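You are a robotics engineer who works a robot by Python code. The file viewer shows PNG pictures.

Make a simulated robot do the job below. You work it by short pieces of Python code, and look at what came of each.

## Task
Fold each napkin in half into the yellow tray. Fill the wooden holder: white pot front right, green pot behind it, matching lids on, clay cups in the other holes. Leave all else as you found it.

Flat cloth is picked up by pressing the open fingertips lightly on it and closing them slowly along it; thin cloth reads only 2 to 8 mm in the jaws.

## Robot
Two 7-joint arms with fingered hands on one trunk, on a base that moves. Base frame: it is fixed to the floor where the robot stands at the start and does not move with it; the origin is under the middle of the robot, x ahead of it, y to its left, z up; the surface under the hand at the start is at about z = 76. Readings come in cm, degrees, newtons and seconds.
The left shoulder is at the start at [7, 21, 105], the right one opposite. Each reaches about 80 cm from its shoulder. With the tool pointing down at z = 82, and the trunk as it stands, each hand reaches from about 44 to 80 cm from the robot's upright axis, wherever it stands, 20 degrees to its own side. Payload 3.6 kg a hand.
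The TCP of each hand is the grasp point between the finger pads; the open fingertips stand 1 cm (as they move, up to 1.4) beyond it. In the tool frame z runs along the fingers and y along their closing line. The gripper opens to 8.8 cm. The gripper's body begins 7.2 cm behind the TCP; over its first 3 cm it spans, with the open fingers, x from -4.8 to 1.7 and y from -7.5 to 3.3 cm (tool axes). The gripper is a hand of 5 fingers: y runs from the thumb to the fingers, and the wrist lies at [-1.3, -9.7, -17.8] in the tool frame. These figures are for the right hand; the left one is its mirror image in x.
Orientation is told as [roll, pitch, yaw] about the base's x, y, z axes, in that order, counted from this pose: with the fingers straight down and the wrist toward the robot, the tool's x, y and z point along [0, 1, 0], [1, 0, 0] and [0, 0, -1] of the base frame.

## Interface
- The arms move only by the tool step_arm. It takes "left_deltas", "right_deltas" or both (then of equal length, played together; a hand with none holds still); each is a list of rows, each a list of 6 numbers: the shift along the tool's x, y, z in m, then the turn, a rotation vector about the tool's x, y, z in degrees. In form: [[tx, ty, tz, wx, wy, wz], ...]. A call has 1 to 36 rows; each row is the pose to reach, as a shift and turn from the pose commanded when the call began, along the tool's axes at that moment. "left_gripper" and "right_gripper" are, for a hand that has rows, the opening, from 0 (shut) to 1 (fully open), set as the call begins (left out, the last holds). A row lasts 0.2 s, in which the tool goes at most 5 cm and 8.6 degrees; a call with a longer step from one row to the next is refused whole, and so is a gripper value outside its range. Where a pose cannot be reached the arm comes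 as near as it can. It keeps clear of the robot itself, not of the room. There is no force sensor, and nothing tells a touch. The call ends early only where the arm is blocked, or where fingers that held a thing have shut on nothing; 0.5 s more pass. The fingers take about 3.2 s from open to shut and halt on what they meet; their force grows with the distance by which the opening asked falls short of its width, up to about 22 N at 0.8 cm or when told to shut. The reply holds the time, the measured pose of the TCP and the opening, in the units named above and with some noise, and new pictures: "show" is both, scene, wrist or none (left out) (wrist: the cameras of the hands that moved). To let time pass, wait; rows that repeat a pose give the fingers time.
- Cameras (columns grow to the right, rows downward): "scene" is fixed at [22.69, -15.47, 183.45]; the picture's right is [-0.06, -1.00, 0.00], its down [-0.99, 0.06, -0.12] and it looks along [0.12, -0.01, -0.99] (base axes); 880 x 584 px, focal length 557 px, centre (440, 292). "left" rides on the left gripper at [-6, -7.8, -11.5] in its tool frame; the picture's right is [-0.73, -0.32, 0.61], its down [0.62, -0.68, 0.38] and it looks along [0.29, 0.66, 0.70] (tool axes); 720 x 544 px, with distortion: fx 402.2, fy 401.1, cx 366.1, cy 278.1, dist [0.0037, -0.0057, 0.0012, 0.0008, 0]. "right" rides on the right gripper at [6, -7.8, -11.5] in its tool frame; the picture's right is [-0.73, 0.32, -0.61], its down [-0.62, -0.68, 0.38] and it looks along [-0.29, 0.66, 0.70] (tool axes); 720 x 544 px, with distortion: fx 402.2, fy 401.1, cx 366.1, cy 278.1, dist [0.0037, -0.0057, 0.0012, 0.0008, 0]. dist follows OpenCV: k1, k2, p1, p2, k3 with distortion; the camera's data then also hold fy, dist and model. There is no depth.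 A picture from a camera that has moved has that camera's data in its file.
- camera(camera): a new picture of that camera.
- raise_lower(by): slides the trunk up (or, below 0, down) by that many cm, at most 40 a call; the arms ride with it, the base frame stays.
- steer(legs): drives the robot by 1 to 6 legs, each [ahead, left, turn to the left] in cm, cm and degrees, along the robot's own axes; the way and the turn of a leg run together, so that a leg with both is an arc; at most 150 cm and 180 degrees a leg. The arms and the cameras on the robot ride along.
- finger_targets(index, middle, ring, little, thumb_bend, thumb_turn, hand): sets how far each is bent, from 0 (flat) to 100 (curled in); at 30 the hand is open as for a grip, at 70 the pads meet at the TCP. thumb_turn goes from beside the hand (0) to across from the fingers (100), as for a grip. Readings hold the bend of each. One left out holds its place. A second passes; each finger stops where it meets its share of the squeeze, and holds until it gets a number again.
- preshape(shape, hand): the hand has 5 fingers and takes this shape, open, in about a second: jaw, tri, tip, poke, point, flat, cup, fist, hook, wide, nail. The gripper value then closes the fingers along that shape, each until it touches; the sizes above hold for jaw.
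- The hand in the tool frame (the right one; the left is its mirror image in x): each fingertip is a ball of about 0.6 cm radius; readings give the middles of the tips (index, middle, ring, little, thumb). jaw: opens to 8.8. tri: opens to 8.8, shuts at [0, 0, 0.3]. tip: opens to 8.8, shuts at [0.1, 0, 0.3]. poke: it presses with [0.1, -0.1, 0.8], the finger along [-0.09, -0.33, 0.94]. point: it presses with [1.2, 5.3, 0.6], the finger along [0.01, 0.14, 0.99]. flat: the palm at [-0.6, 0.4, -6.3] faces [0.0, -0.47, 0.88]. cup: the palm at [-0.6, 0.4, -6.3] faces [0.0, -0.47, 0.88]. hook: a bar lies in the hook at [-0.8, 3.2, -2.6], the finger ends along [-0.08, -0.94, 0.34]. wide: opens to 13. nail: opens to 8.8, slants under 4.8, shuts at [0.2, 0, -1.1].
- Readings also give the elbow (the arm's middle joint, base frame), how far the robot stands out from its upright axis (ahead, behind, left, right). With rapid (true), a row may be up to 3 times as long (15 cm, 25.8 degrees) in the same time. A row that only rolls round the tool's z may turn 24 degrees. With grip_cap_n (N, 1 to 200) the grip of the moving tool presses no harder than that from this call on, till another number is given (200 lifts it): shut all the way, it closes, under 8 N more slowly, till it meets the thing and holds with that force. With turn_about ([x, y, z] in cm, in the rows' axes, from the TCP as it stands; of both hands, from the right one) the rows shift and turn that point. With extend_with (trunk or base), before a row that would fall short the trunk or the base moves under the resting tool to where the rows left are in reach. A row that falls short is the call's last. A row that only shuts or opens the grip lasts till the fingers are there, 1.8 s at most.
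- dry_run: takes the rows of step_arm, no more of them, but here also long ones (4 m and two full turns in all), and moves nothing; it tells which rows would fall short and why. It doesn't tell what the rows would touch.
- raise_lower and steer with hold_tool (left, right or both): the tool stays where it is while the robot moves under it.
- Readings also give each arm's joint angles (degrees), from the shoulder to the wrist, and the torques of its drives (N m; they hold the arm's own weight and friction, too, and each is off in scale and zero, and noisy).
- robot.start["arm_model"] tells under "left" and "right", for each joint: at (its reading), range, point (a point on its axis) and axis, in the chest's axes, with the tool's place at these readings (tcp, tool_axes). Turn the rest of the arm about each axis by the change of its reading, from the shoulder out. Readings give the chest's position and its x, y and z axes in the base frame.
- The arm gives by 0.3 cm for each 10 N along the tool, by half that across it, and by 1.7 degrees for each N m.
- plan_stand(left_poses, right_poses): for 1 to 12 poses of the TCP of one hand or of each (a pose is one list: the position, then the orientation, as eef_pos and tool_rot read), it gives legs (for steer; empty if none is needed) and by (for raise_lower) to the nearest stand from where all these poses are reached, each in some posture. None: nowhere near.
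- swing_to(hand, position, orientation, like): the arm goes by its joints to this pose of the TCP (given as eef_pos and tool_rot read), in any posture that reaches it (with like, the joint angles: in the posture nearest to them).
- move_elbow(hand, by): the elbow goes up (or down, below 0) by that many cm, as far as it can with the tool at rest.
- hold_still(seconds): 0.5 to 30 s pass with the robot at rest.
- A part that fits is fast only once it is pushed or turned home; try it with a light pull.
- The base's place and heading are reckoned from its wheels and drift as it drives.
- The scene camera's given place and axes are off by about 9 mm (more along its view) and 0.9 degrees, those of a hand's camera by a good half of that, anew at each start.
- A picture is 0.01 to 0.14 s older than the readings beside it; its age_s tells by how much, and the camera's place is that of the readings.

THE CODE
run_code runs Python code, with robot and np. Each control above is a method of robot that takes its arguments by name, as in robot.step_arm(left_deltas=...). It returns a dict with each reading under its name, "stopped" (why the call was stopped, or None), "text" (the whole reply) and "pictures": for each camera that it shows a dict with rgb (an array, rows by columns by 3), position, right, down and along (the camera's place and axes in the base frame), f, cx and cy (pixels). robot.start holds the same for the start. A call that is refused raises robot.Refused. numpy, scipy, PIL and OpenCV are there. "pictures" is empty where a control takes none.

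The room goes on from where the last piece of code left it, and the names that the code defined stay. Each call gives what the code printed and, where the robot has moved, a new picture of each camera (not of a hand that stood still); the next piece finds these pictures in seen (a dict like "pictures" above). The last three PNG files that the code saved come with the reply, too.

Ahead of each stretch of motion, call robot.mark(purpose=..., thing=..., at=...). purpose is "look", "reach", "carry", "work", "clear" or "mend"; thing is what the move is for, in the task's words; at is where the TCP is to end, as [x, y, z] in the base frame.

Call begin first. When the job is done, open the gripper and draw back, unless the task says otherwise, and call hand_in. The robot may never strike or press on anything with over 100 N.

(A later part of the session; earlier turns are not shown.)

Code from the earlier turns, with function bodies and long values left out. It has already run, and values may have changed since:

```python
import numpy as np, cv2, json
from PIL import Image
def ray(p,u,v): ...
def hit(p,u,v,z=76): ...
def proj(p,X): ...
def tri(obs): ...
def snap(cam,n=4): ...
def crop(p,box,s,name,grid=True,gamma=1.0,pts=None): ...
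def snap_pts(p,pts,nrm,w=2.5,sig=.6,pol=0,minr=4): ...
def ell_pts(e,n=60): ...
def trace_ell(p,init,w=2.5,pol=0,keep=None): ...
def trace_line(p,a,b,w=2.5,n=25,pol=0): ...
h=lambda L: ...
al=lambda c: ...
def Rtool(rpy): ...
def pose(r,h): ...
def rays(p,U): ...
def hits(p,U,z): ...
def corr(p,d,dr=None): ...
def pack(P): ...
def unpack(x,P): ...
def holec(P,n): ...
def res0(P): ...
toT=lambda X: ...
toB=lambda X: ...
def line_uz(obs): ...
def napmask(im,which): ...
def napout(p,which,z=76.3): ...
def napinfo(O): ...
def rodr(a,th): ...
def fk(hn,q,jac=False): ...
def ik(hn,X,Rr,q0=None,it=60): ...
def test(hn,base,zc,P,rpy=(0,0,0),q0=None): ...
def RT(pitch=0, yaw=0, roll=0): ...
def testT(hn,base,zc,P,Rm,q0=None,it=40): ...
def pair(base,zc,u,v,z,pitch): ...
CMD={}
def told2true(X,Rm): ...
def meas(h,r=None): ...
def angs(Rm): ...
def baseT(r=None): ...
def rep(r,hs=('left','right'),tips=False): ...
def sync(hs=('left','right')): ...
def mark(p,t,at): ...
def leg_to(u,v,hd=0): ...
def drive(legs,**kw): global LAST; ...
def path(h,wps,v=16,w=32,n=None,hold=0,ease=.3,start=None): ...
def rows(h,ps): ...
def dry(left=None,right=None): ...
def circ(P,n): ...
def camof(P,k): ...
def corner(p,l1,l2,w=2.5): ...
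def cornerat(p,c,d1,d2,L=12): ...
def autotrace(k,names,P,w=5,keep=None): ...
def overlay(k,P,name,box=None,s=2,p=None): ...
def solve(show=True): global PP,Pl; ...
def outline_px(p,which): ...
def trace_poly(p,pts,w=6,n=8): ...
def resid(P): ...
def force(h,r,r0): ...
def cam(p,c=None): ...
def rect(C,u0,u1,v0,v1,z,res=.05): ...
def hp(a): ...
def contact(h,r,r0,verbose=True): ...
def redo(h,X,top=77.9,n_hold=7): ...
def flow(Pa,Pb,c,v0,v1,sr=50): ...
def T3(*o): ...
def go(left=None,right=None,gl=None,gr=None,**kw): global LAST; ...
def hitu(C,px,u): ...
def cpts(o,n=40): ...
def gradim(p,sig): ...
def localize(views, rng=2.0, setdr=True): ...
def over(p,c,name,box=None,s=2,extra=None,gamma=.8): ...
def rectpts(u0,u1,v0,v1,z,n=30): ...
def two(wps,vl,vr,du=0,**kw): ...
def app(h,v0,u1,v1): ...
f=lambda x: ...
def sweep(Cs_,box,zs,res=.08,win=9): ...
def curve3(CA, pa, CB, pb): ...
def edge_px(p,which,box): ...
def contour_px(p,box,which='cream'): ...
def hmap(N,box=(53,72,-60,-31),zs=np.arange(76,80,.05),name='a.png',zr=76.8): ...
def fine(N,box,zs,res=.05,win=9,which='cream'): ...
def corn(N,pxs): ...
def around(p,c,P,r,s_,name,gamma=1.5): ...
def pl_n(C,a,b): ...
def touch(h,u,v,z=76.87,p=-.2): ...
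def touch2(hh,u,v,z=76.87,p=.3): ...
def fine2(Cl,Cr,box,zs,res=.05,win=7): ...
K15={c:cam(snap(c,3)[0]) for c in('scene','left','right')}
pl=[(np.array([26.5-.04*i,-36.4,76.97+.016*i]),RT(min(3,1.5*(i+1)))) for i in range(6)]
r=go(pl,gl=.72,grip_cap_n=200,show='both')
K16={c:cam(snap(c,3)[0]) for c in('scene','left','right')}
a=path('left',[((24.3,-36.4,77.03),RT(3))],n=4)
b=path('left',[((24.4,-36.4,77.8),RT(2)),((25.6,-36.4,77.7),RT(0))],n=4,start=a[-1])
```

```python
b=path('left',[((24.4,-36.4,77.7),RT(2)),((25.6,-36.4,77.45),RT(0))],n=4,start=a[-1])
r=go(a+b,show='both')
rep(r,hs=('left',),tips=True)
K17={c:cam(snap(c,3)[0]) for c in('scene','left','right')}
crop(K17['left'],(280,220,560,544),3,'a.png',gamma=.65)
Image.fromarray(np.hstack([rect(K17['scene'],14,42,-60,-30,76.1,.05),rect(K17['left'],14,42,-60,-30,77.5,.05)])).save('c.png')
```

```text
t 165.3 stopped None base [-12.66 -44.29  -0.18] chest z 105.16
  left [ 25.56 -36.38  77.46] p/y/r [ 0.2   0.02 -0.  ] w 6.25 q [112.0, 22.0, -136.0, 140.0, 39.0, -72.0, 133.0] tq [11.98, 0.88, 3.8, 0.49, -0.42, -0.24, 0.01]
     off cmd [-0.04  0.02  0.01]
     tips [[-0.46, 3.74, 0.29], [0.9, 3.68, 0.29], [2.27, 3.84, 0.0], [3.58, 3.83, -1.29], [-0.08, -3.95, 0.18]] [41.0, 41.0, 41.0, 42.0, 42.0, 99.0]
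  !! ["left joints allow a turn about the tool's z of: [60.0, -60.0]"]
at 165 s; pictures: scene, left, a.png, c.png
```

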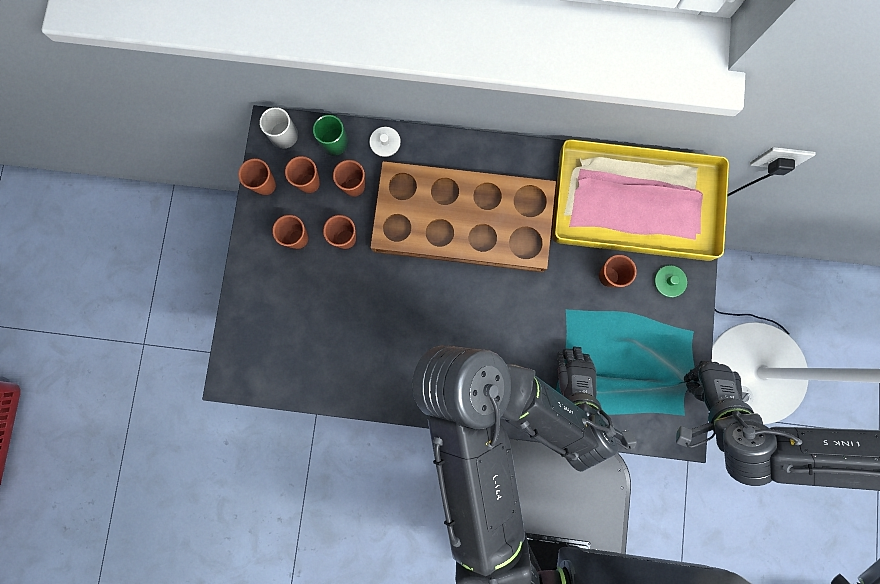

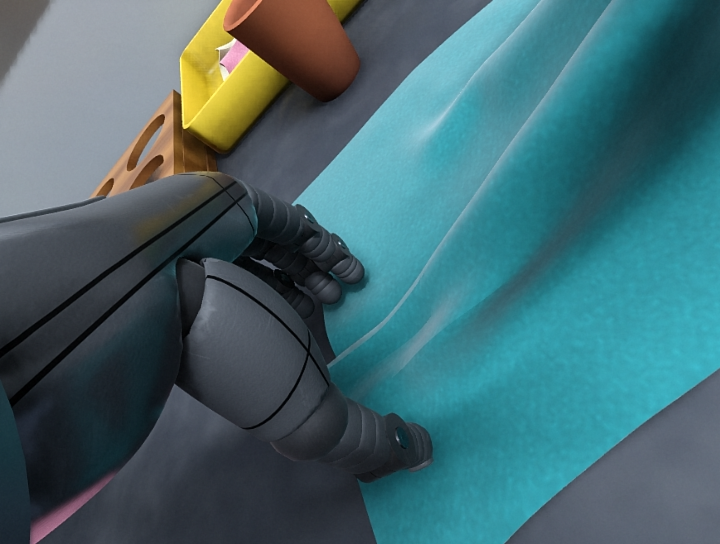

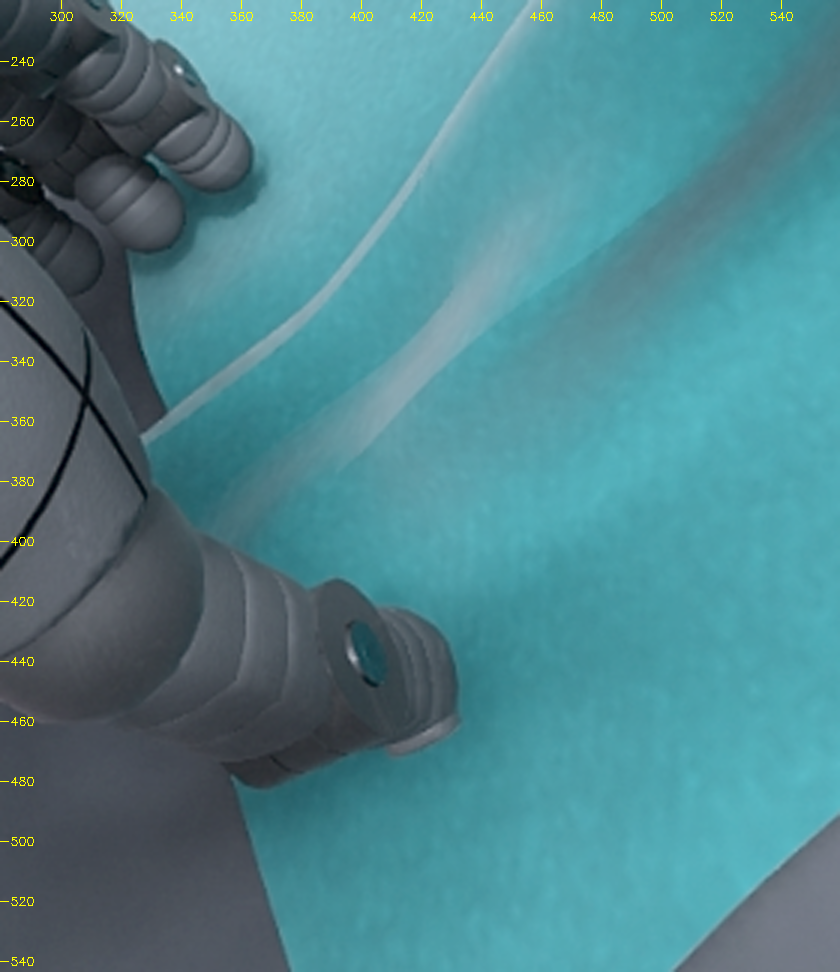

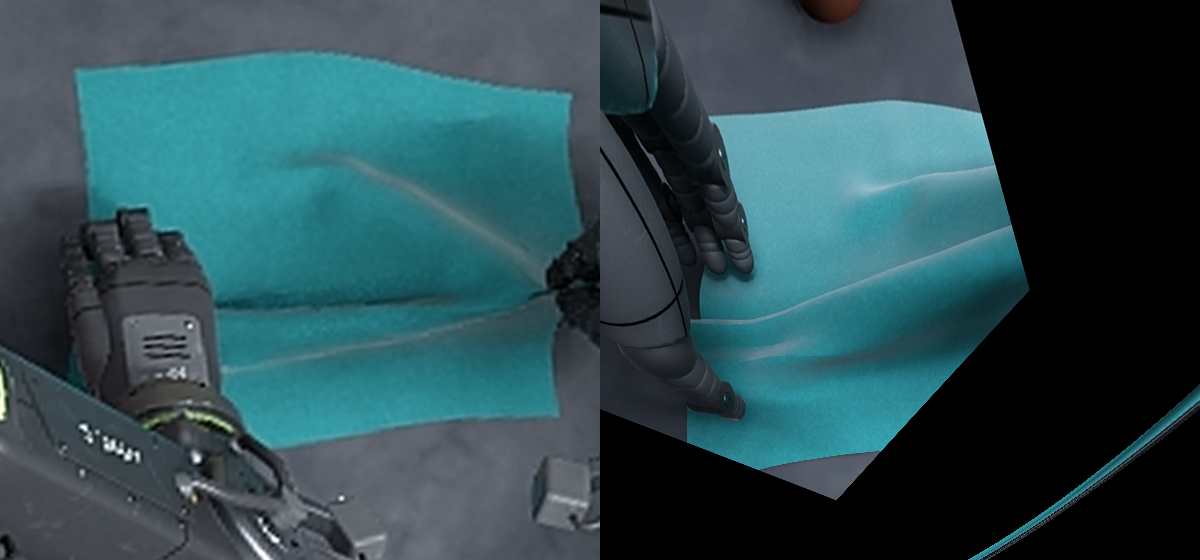

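```python
mark('mend','teal napkin',(25.8,-36.4,77.45))
a0=path('left',[((26.1,-36.4,77.02),RT(3))],n=3)
a=path('left',[((23.7,-36.4,77.02),RT(3))],n=5,start=a0[-1])
b=path('left',[((23.9,-36.4,77.7),RT(2)),((25.8,-36.4,77.45),RT(0))],n=4,start=a[-1])
pr=path('right',[((26.2,-54.8,81.8),RT(0))],n=5)
r=go(a0+a+b,pr,show='both')
rep(r,tips=True)
K18={c:cam(snap(c,3)[0]) for c in('scene','left','right')}
crop(K18['left'],(280,220,560,544),3,'a.png',gamma=.65)
Image.fromarray(np.hstack([rect(K18['scene'],14,42,-60,-30,76.1,.05),rect(K18['left'],14,42,-60,-30,77.5,.05)])).save('c.png')
```

```text
t 168.1 stopped None base [-12.66 -44.29  -0.18] chest z 105.28
  left [ 25.75 -36.44  77.5 ] p/y/r [-0.    0.02 -0.2 ] w 6.5 q [112.0, 22.0, -136.0, 140.0, 39.0, -72.0, 132.0] tq [12.13, 0.85, 3.81, 0.52, -0.42, -0.23, 0.03]
     off cmd [-0.05 -0.04  0.05]
     tips [[-0.46, 3.74, 0.29], [0.9, 3.68, 0.29], [2.27, 3.84, 0.0], [3.58, 3.83, -1.29], [0.01, -3.79, 0.27]] [41.0, 41.0, 41.0, 42.0, 40.0, 99.0]
  right [ 26.2  -54.81  81.82] p/y/r [-0.   -0.18  0.  ] w 0.0 q [113.0, 35.0, -127.0, 143.0, 46.0, -75.0, 118.0] tq [10.33, -1.06, 4.64, 0.19, -0.39, -0.26, 0.02]
     off cmd [ 0.   -0.01  0.02]
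     tips [[0.63, 0.22, 0.29], [-0.88, 0.44, 0.41], [-2.32, -0.08, 0.04], [-3.59, -0.07, -1.08], [-0.02, -0.77, 0.47]] [70.0, 70.0, 72.0, 72.0, 70.0, 100.0]
  !! ["left joints allow a turn about the tool's z of: [60.0, -50.0]", "right joints allow a turn about the tool's z of: [100.0, -60.0]"]
at 168 s; pictures: scene, right, a.png, c.png
```

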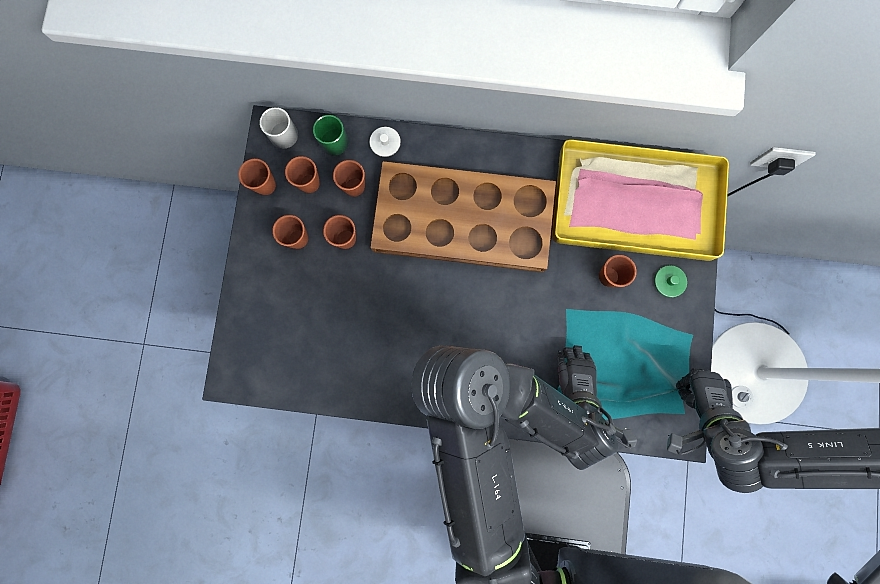

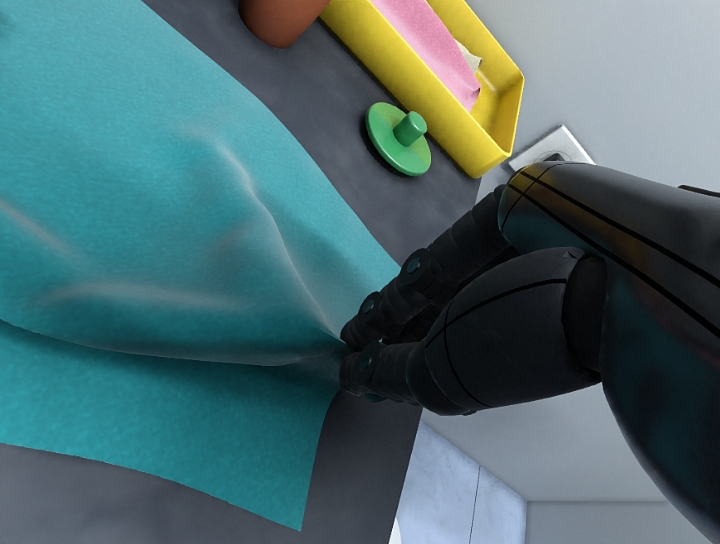

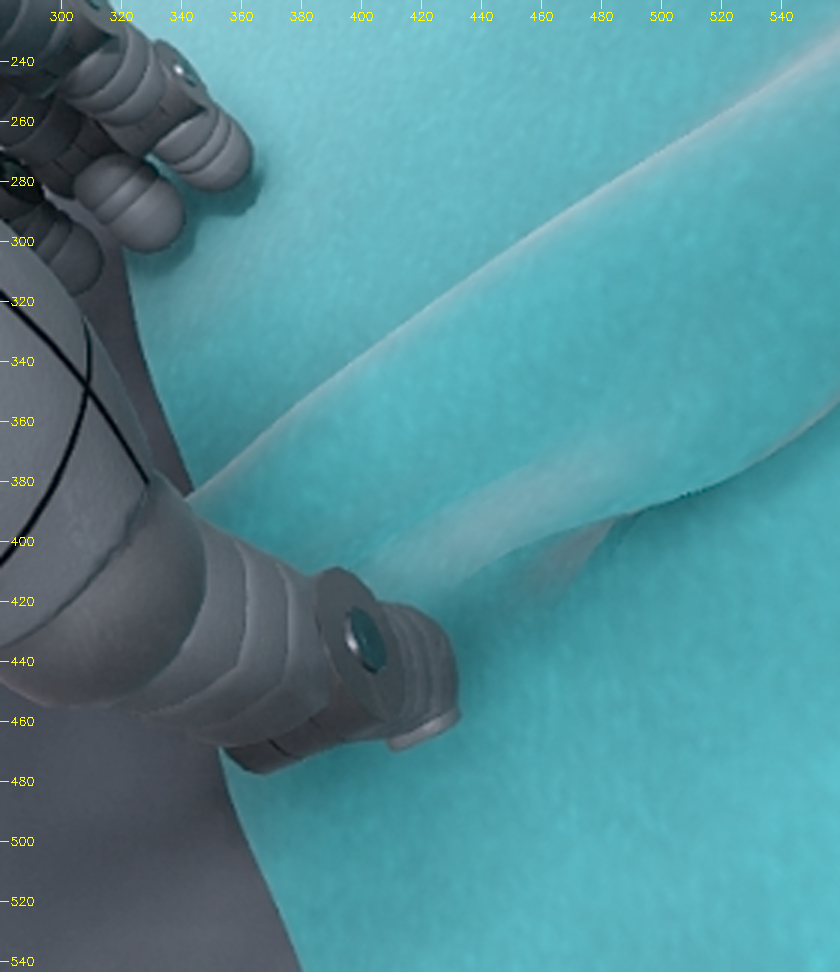

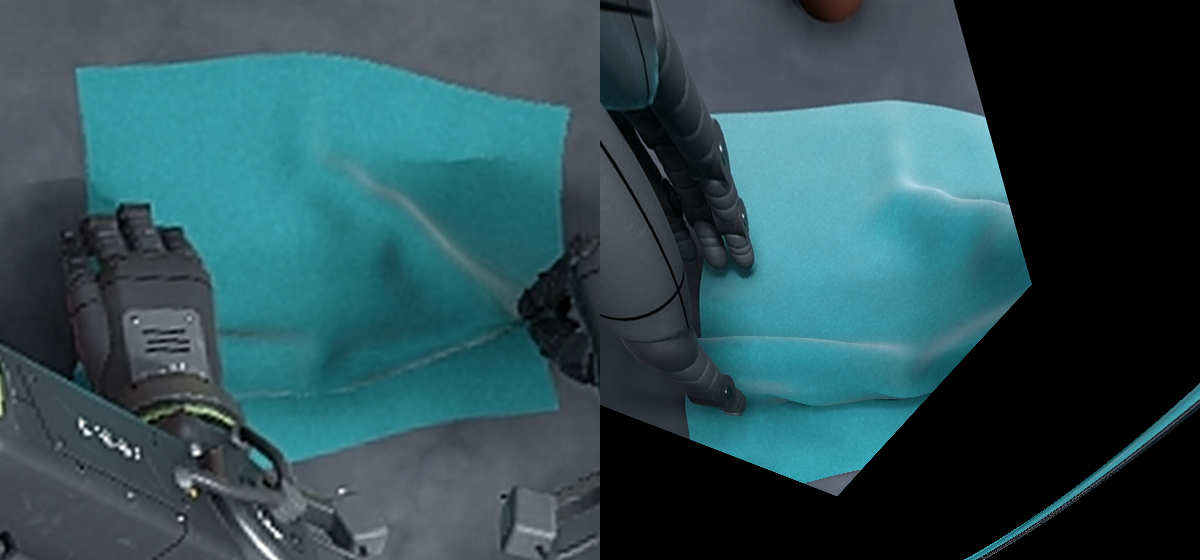

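```python
mark('mend','teal napkin',(25.3,-36.5,77.2))
a=path('left',[((25.7,-36.5,79.2),RT(0))],n=2)
r=go(a)
a=path('left',[((25.3,-36.5,79.2),RT(0))],n=3)
b=path('left',[((25.3,-36.5,77.2),RT(0))],n=4,start=a[-1])
r=go(a+b,gl=.36,show='wrist')
rep(r,hs=('left',),tips=True)
K19={c:cam(snap(c,3)[0]) for c in('left',)}
crop(K19['left'],(280,220,560,544),3,'a.png',gamma=.65)
```

```text
t 170.8 stopped None base [-12.66 -44.29  -0.18] chest z 105.29
  left [ 25.29 -36.51  77.27] p/y/r [-0.    0.02 -0.2 ] w 3.0 q [112.0, 22.0, -136.0, 140.0, 39.0, -72.0, 134.0] tq [11.42, -0.02, 3.71, 0.64, -0.41, -0.38, 0.09]
     off cmd [-0.01 -0.01  0.07]
     tips [[-0.54, 2.27, 0.3], [0.92, 2.21, 0.28], [2.33, 2.19, -0.02], [3.55, 2.44, -1.01], [0.05, -2.34, 0.34]] [56.0, 56.0, 56.0, 56.0, 57.0, 100.0]
  !! ["left joints allow a turn about the tool's z of: [60.0, -50.0]"]
at 171 s; pictures: scene, left, a.png
```

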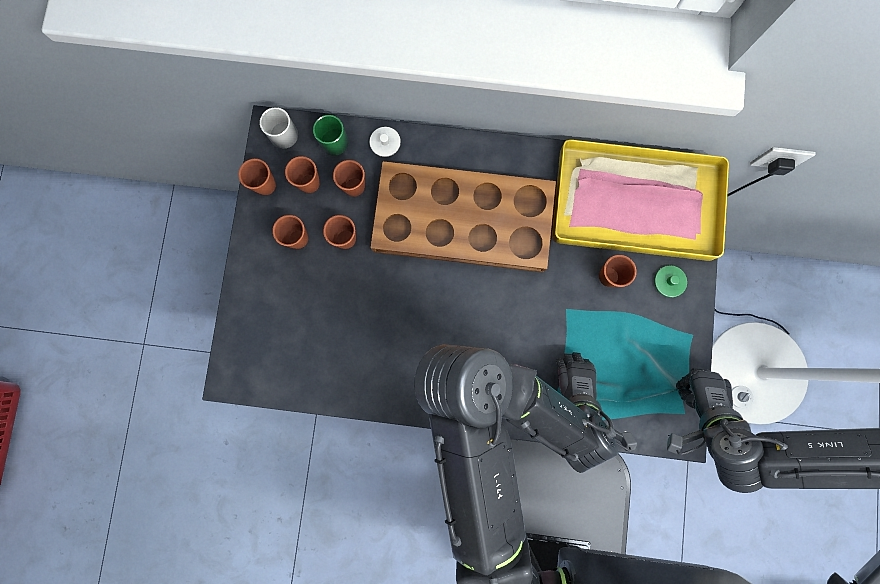

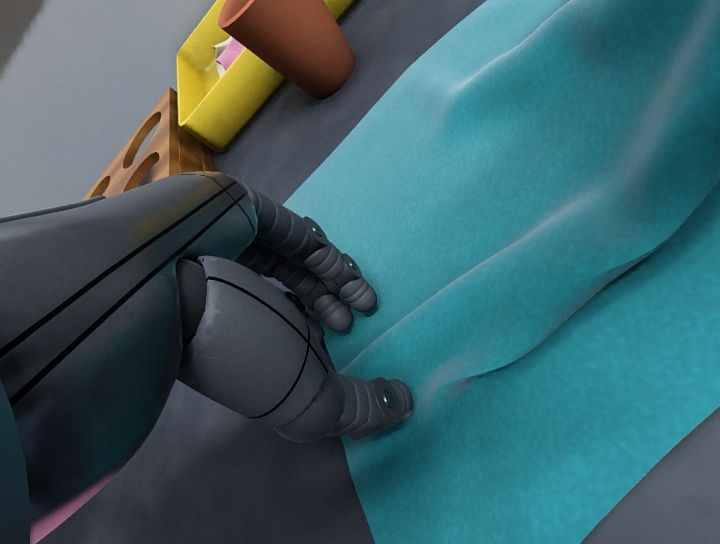

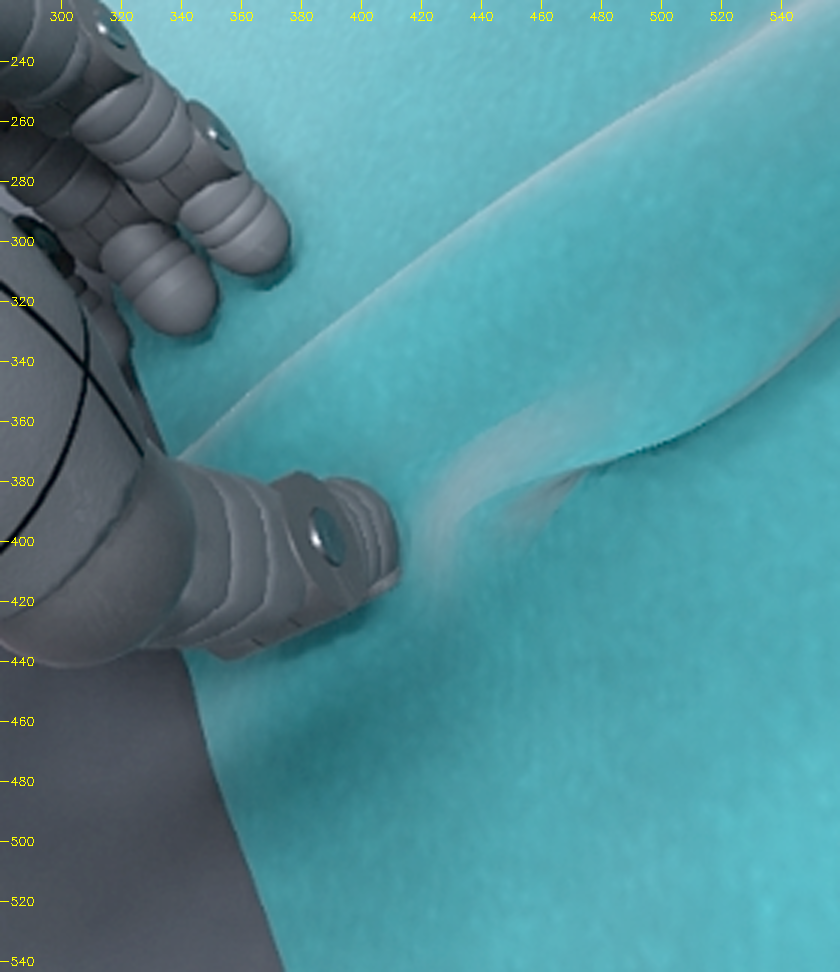

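```python
r=go([(np.array([25.3,-36.5,77.1]),RT(0))]*3,gl=0,grip_cap_n=7,show='wrist')
rep(r,hs=('left',),tips=True)
K19={c:cam(snap(c,3)[0]) for c in('left','scene')}
crop(K19['left'],(280,220,560,544),3,'a.png',gamma=.65)
```

```text
t 172.1 stopped None base [-12.66 -44.29  -0.18] chest z 105.3
  left [ 25.27 -36.55  77.12] p/y/r [ 0.1   0.02 -0.2 ] w 0.0 q [112.0, 22.0, -136.0, 140.0, 38.0, -73.0, 134.0] tq [12.0, 0.9, 3.83, 1.02, -0.21, -0.25, 0.0]
     off cmd [-0.03 -0.05  0.02]
     tips [[-0.46, 0.55, 0.39], [0.87, 0.65, 0.45], [2.36, 0.62, -0.06], [3.62, 0.76, -1.0], [-0.04, -0.63, 0.43]] [67.0, 70.0, 70.0, 70.0, 70.0, 100.0]
  !! ["left joints allow a turn about the tool's z of: [60.0, -50.0]"]
at 173 s; pictures: scene, left, a.png
```

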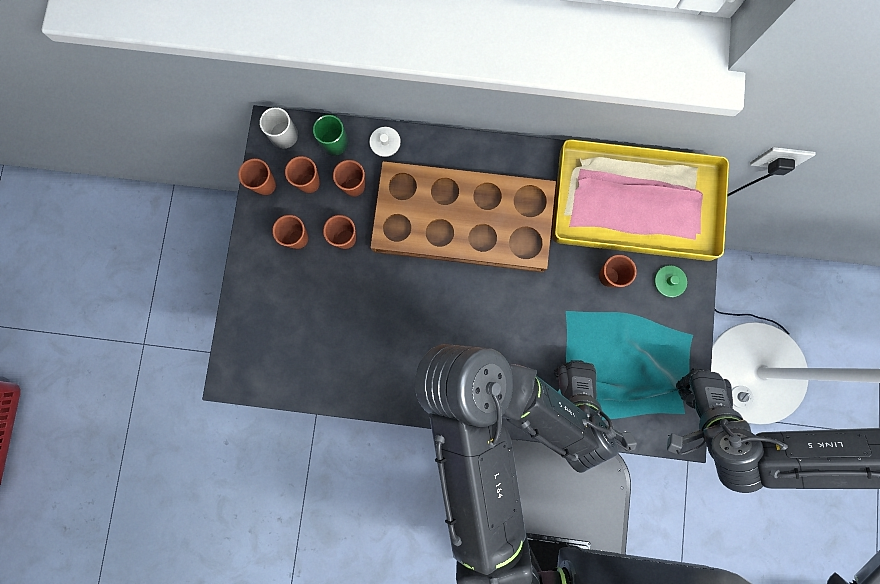

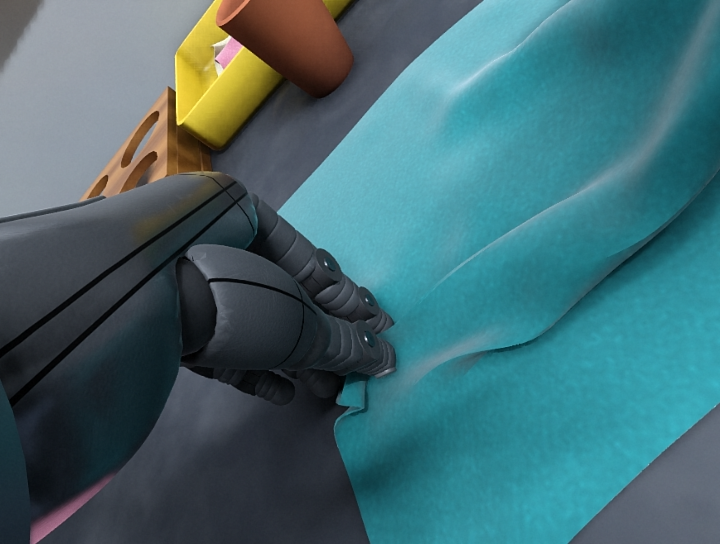

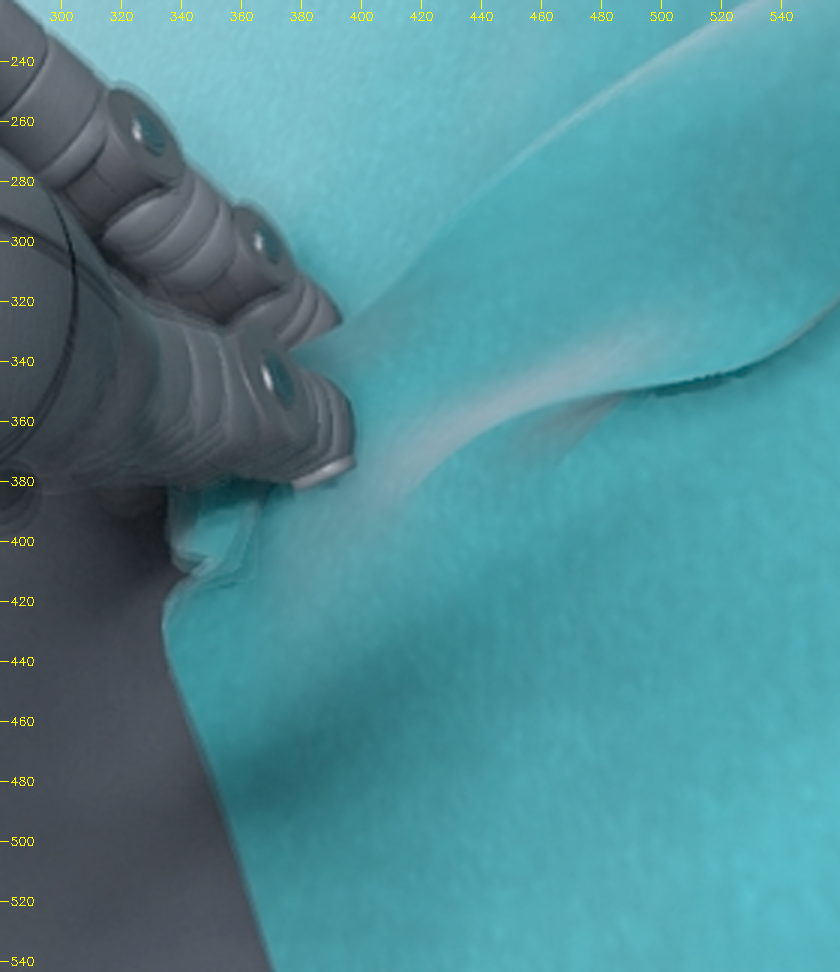

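```python
mark('carry','teal napkin',(35,-45.8,96))
pl=path('left',[((26,-36.3,82),RT(1)),((29,-36.05,90),RT(5)),((35,-36.05,96),RT(10))],n=13)
pr=path('right',[((26.5,-55.3,83.5),RT(1)),((29,-55.55,90),RT(5)),((35,-55.55,96),RT(10))],n=13)
pr=[(p if i>4 else np.r_[p[:2],max(81.8,pl[i][0][2])],q) for i,(p,q) in enumerate(pr)]
pr=[(np.r_[pl[i][0][0]+max(0,.9-.2*i),p[1],max(81.8,pl[i][0][2])],pl[i][1]) for i,(p,q) in enumerate(pr)]
print(dry(pl,pr)[:30]);print([np.round(p,1).tolist() for p,q in pr])
r=go(pl,pr,show='both')
rep(r,tips=True)
K20={c:cam(snap(c,3)[0]) for c in('scene','left','right')}
```

```text
every row is in reach
left fin
[[26.2, -54.9, 81.8], [26.1, -55.1, 81.8], [26.1, -55.3, 81.8], [26.3, -55.4, 82.0], [26.7, -55.5, 84.4], [27.4, -55.5, 86.7], [28.4, -55.6, 88.9], [29.6, -55.6, 90.9], [31.1, -55.6, 92.7], [32.7, -55.6, 94.3], [33.9, -55.6, 95.3], [34.7, -55.6, 95.8], [35.0, -55.6, 96.0]]
t 175.9 stopped None base [-12.66 -44.29  -0.18] chest z 105.23
  left [ 34.98 -36.04  96.02] p/y/r [9.8  0.02 0.1 ] w 0.0 q [139.0, 31.0, -127.0, 130.0, 66.0, -62.0, 104.0] tq [11.38, -0.03, 4.59, -2.66, -0.55, -0.17, 0.04]
     off cmd [-0.02  0.01  0.02]
     tips [[-0.52, 0.58, 0.39], [0.86, 0.34, 0.28], [2.29, -0.2, 0.05], [3.65, 0.02, -0.96], [-0.11, -0.47, 0.42]] [65.0, 71.0, 72.0, 72.0, 21.0, 100.0]
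  right [ 35.04 -55.57  95.99] p/y/r [10.   -0.18 -0.  ] w 0.0 q [130.0, 40.0, -119.0, 132.0, 63.0, -70.0, 97.0] tq [9.75, -1.3, 5.21, -2.12, -0.53, -0.11, 0.06]
     off cmd [ 0.04 -0.02 -0.01]
     tips [[0.63, 0.22, 0.29], [-0.88, 0.44, 0.41], [-2.32, -0.08, 0.04], [-3.59, -0.07, -1.08], [-0.02, -0.77, 0.47]] [70.0, 70.0, 72.0, 72.0, 70.0, 100.0]
  !! ["left joints allow a turn about the tool's z of: [50.0, -100.0]", "right joints allow a turn about the tool's z of: [100.0, -150.0]"]
at 176 s; pictures: scene, right, left
```

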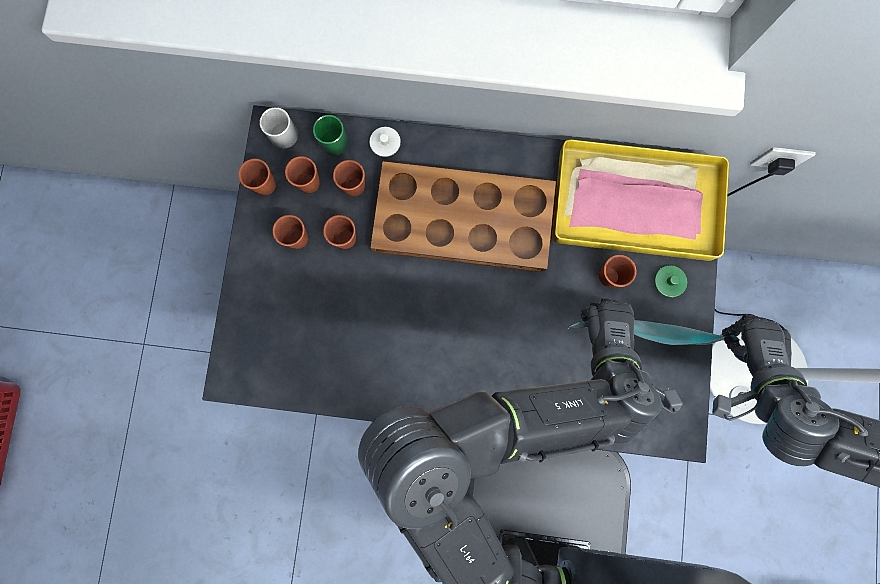

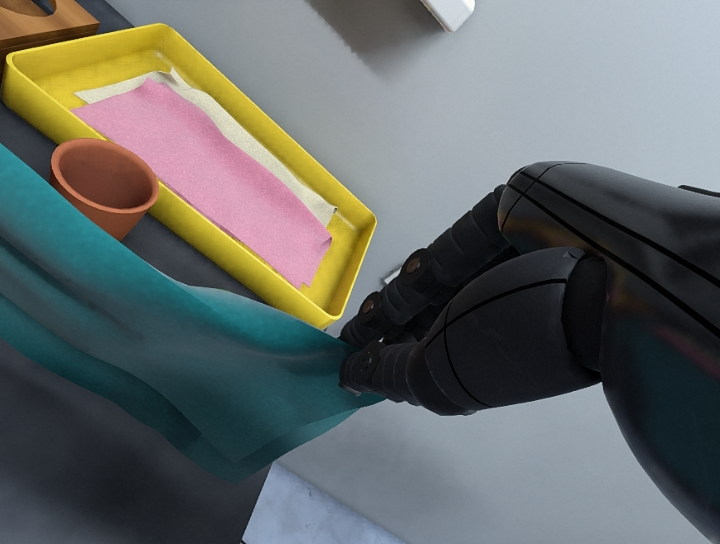

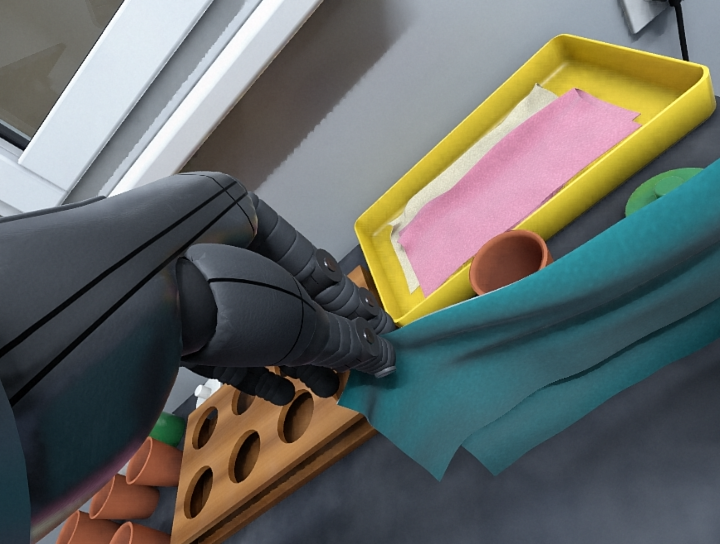

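```python
crop(K20['scene'],(550,280,770,380),5,'a.png',gamma=.7)
crop(K20['left'],(320,280,720,520),3,'b.png',gamma=.6)
crop(K20['right'],(0,250,400,520),3,'c.png',gamma=.5)
Cl,Cr,Cs=K20['left'],K20['right'],K20['scene']
for C,p,vv in((Cl,(441,481),-33.4),(Cl,(497,476),-33.4),(Cr,(232,463),-57.7),(Cr,(236,484),-57.7)):
    o,d=ray(C,*p);X=toT(o+d*np.arange(10,45,.05)[:,None]);print([np.round(X[np.argmin(abs(X[:,2]-z))],1).tolist() for z in(87,85.5,84,82.5,81)])
```

```text
[[33.5, -32.6, 87.0], [34.2, -31.8, 85.5], [34.9, -31.1, 84.0], [35.5, -30.3, 82.5], [36.2, -29.6, 81.0]]
[[32.5, -35.3, 87.0], [33.0, -34.8, 85.5], [33.6, -34.2, 84.0], [34.2, -33.7, 82.5], [34.8, -33.2, 81.0]]
[[33.4, -55.8, 87.0], [34.0, -56.3, 85.5], [34.6, -56.8, 84.0], [35.2, -57.3, 82.5], [35.8, -57.8, 81.0]]
[[32.7, -56.4, 87.0], [33.3, -56.9, 85.5], [33.8, -57.5, 84.0], [34.4, -58.0, 82.5], [35.0, -58.6, 81.0]]
at 176 s; pictures: a.png, b.png, c.png
```

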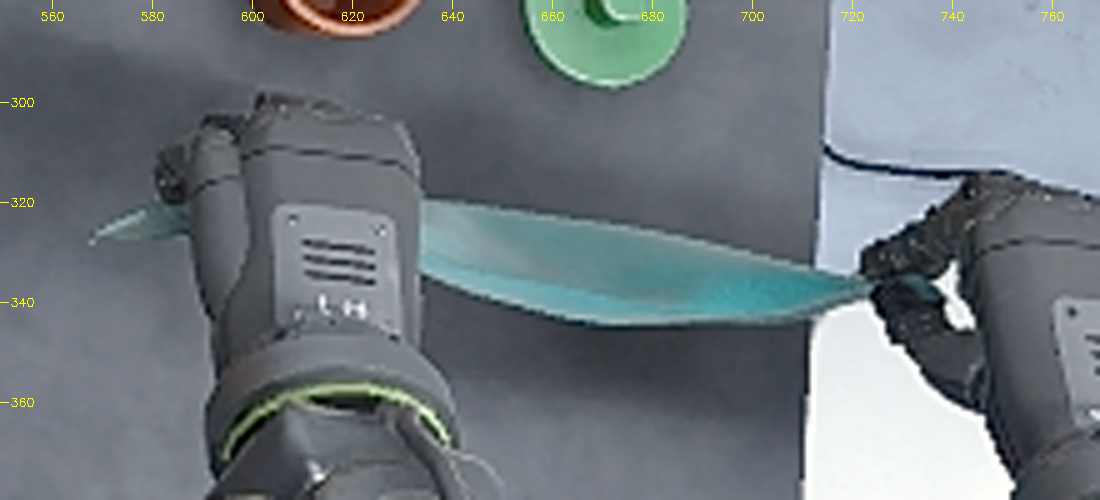

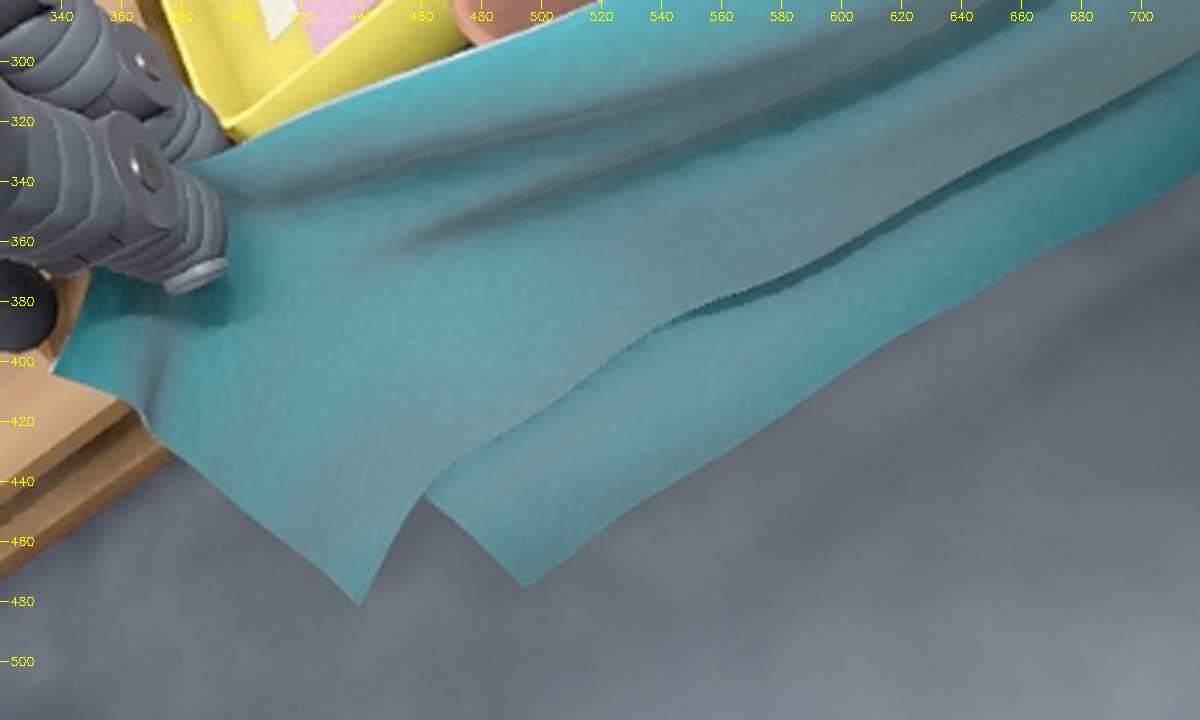

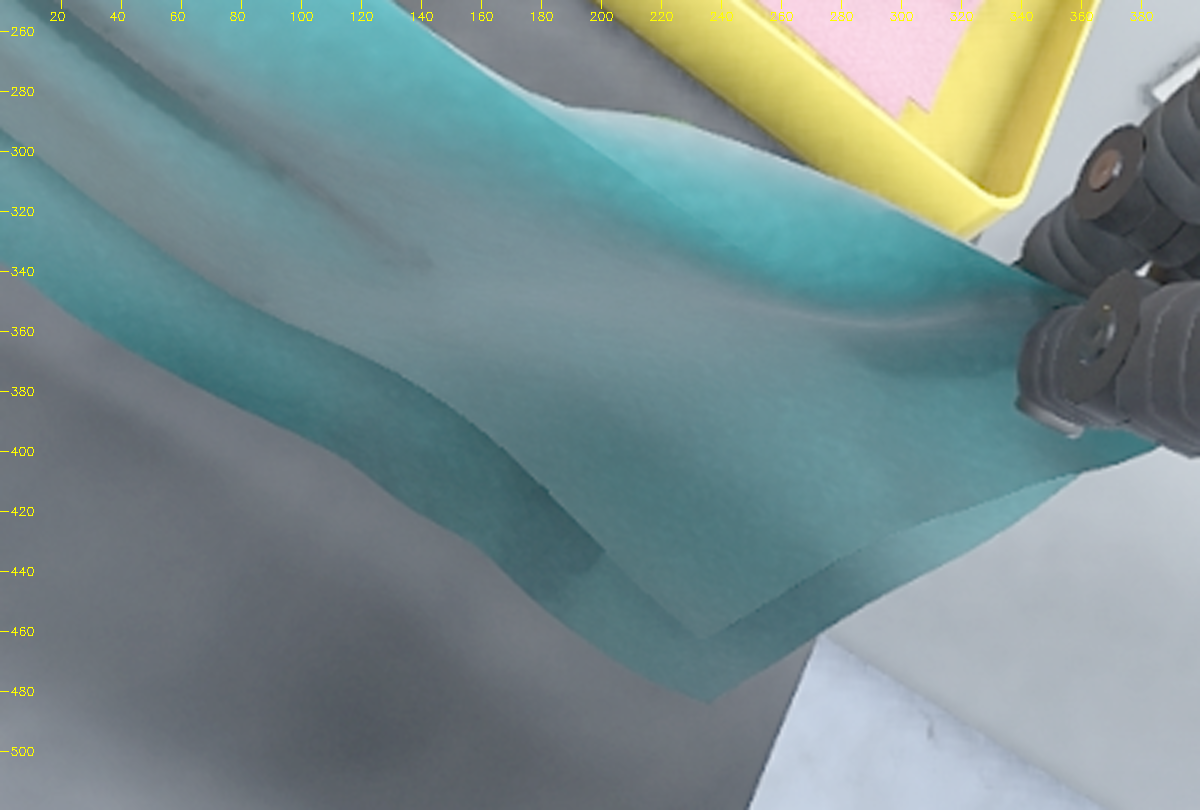

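```python
print(T3((Cl,439,481),(Cs,567.5,328)),T3((Cl,495,475),(Cs,567.5,328)))
H=56.0
wps=[(41.5,-45.8,99.6,9),(50,-45.8,99.6,5),(54.5,-45.8,95.5,2),(H-.3,-45.8,92.0,2),(H+1.9,-45.8,90.0,2),(H+1.4,-45.8,88.1,2)]
pl,pr=two(wps,9.75,-9.75,v=10,ease=.2)
print(len(pl),dry(pl,pr)[:300])
for p,q in pr: print(np.round(p[[0,2]],1),end=' ')
```

```text
(array([ 33.86, -32.25,  86.56]), array([0.07, 0.07])) (array([ 34.46, -33.35,  81.81]), array([0.11, 0.11]))
20 every row is in reach
left fingertips at the last pose, as now bent (base frame): [[49.9, -47.5, 87.8], [49.9, -45.9, 87.8], [49.7, -44.5, 88.1], [50.1, -43.2, 89.1], [48.9, -46.8, 87.7]]
right fingertips at the last pose, as now bent (base frame): [[46.3, -65.4, 87.8], [46.2, -66.9, 87.7], [45.5, -
[35.2 96.2] [35.8 96.7] [36.8 97.5] [38.3 98.6] [40.  99.4] [41.8 99.6] [43.7 99.6] [45.7 99.6] [47.7 99.6] [49.5 99.6] [51.2 99.3] [52.7 98. ] [54.  96.3] [54.9 94.6] [55.4 92.7] [56.6 91.2] [57.9 90.1] [57.8 89.1] [57.5 88.3] [57.4 88.1]
at 176 s; pictures: scene
```

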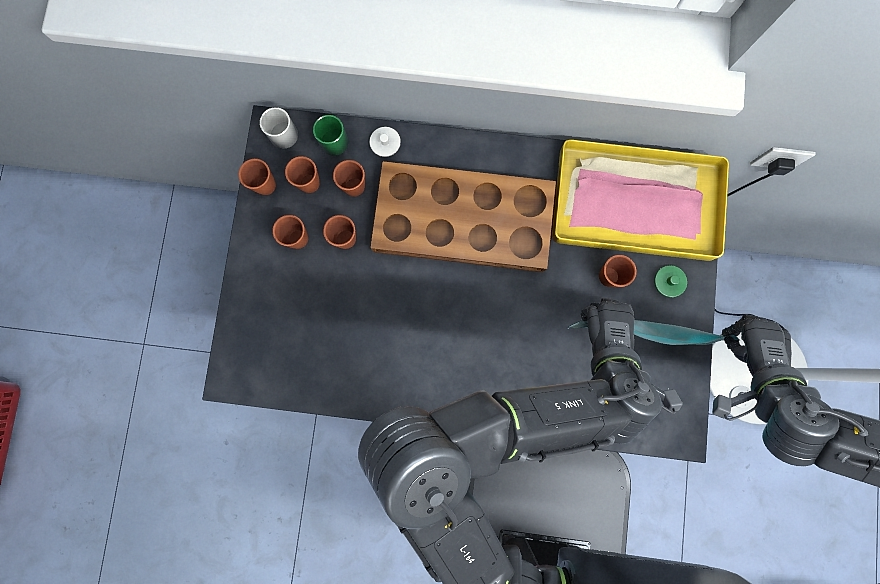

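```python
wps=[(41.5,-45.8,99.4,9),(50,-45.8,99.4,5),(54.2,-45.8,95.8,2),(55.5,-45.8,92.6,2)]
pl,pr=two(wps,9.75,-9.75,v=10,ease=.25)
pl2,pr2=two([(56.3,-45.8,91.2,2),(58.0,-45.8,89.8,2),(57.5,-45.8,87.9,2)],9.75,-9.75,n=9,ease=.15,start=pr[-1])
pl+=pl2;pr+=pr2
print(len(pl),dry(pl,pr)[:30])
mark('carry','teal napkin',(57.5,-45.8,87.9))
r=go(pl,pr,show='both')
rep(r)
K21={c:cam(snap(c,3)[0]) for c in('scene','left','right')}
crop(K21['left'],(320,200,720,544),3,'b.png',gamma=.6)
crop(K21['right'],(0,200,400,544),3,'c.png',gamma=.5)
Image.fromarray(rect(K21['scene'],50,73,-63,-28,77,.04)).save('a.png')
```

```text
26 every row is in reach
left fin
t 182.8 stopped None base [-12.66 -44.29  -0.18] chest z 105.23
  left [ 57.42 -36.05  87.9 ] p/y/r [ 2.    0.02 -0.2 ] w 0.0 q [108.0, 16.0, -123.0, 66.0, 83.0, -47.0, 60.0] tq [18.44, 1.07, 4.74, -2.19, -0.35, 0.23, 0.09]
     off cmd [-0.08 -0.   -0.  ]
  right [ 57.47 -55.57  87.94] p/y/r [2.1  0.02 0.  ] w 0.0 q [105.0, 19.0, -117.0, 67.0, 79.0, -49.0, 57.0] tq [16.9, 0.29, 5.73, -2.16, -0.2, 0.2, -0.01]
     off cmd [-0.03 -0.02  0.04]
  !! ["left joints allow a turn about the tool's z of: [70.0, -60.0]", "right joints allow a turn about the tool's z of: [60.0, -60.0]"]
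at 184 s; pictures: scene, right, left, b.png, c.png, a.png
```

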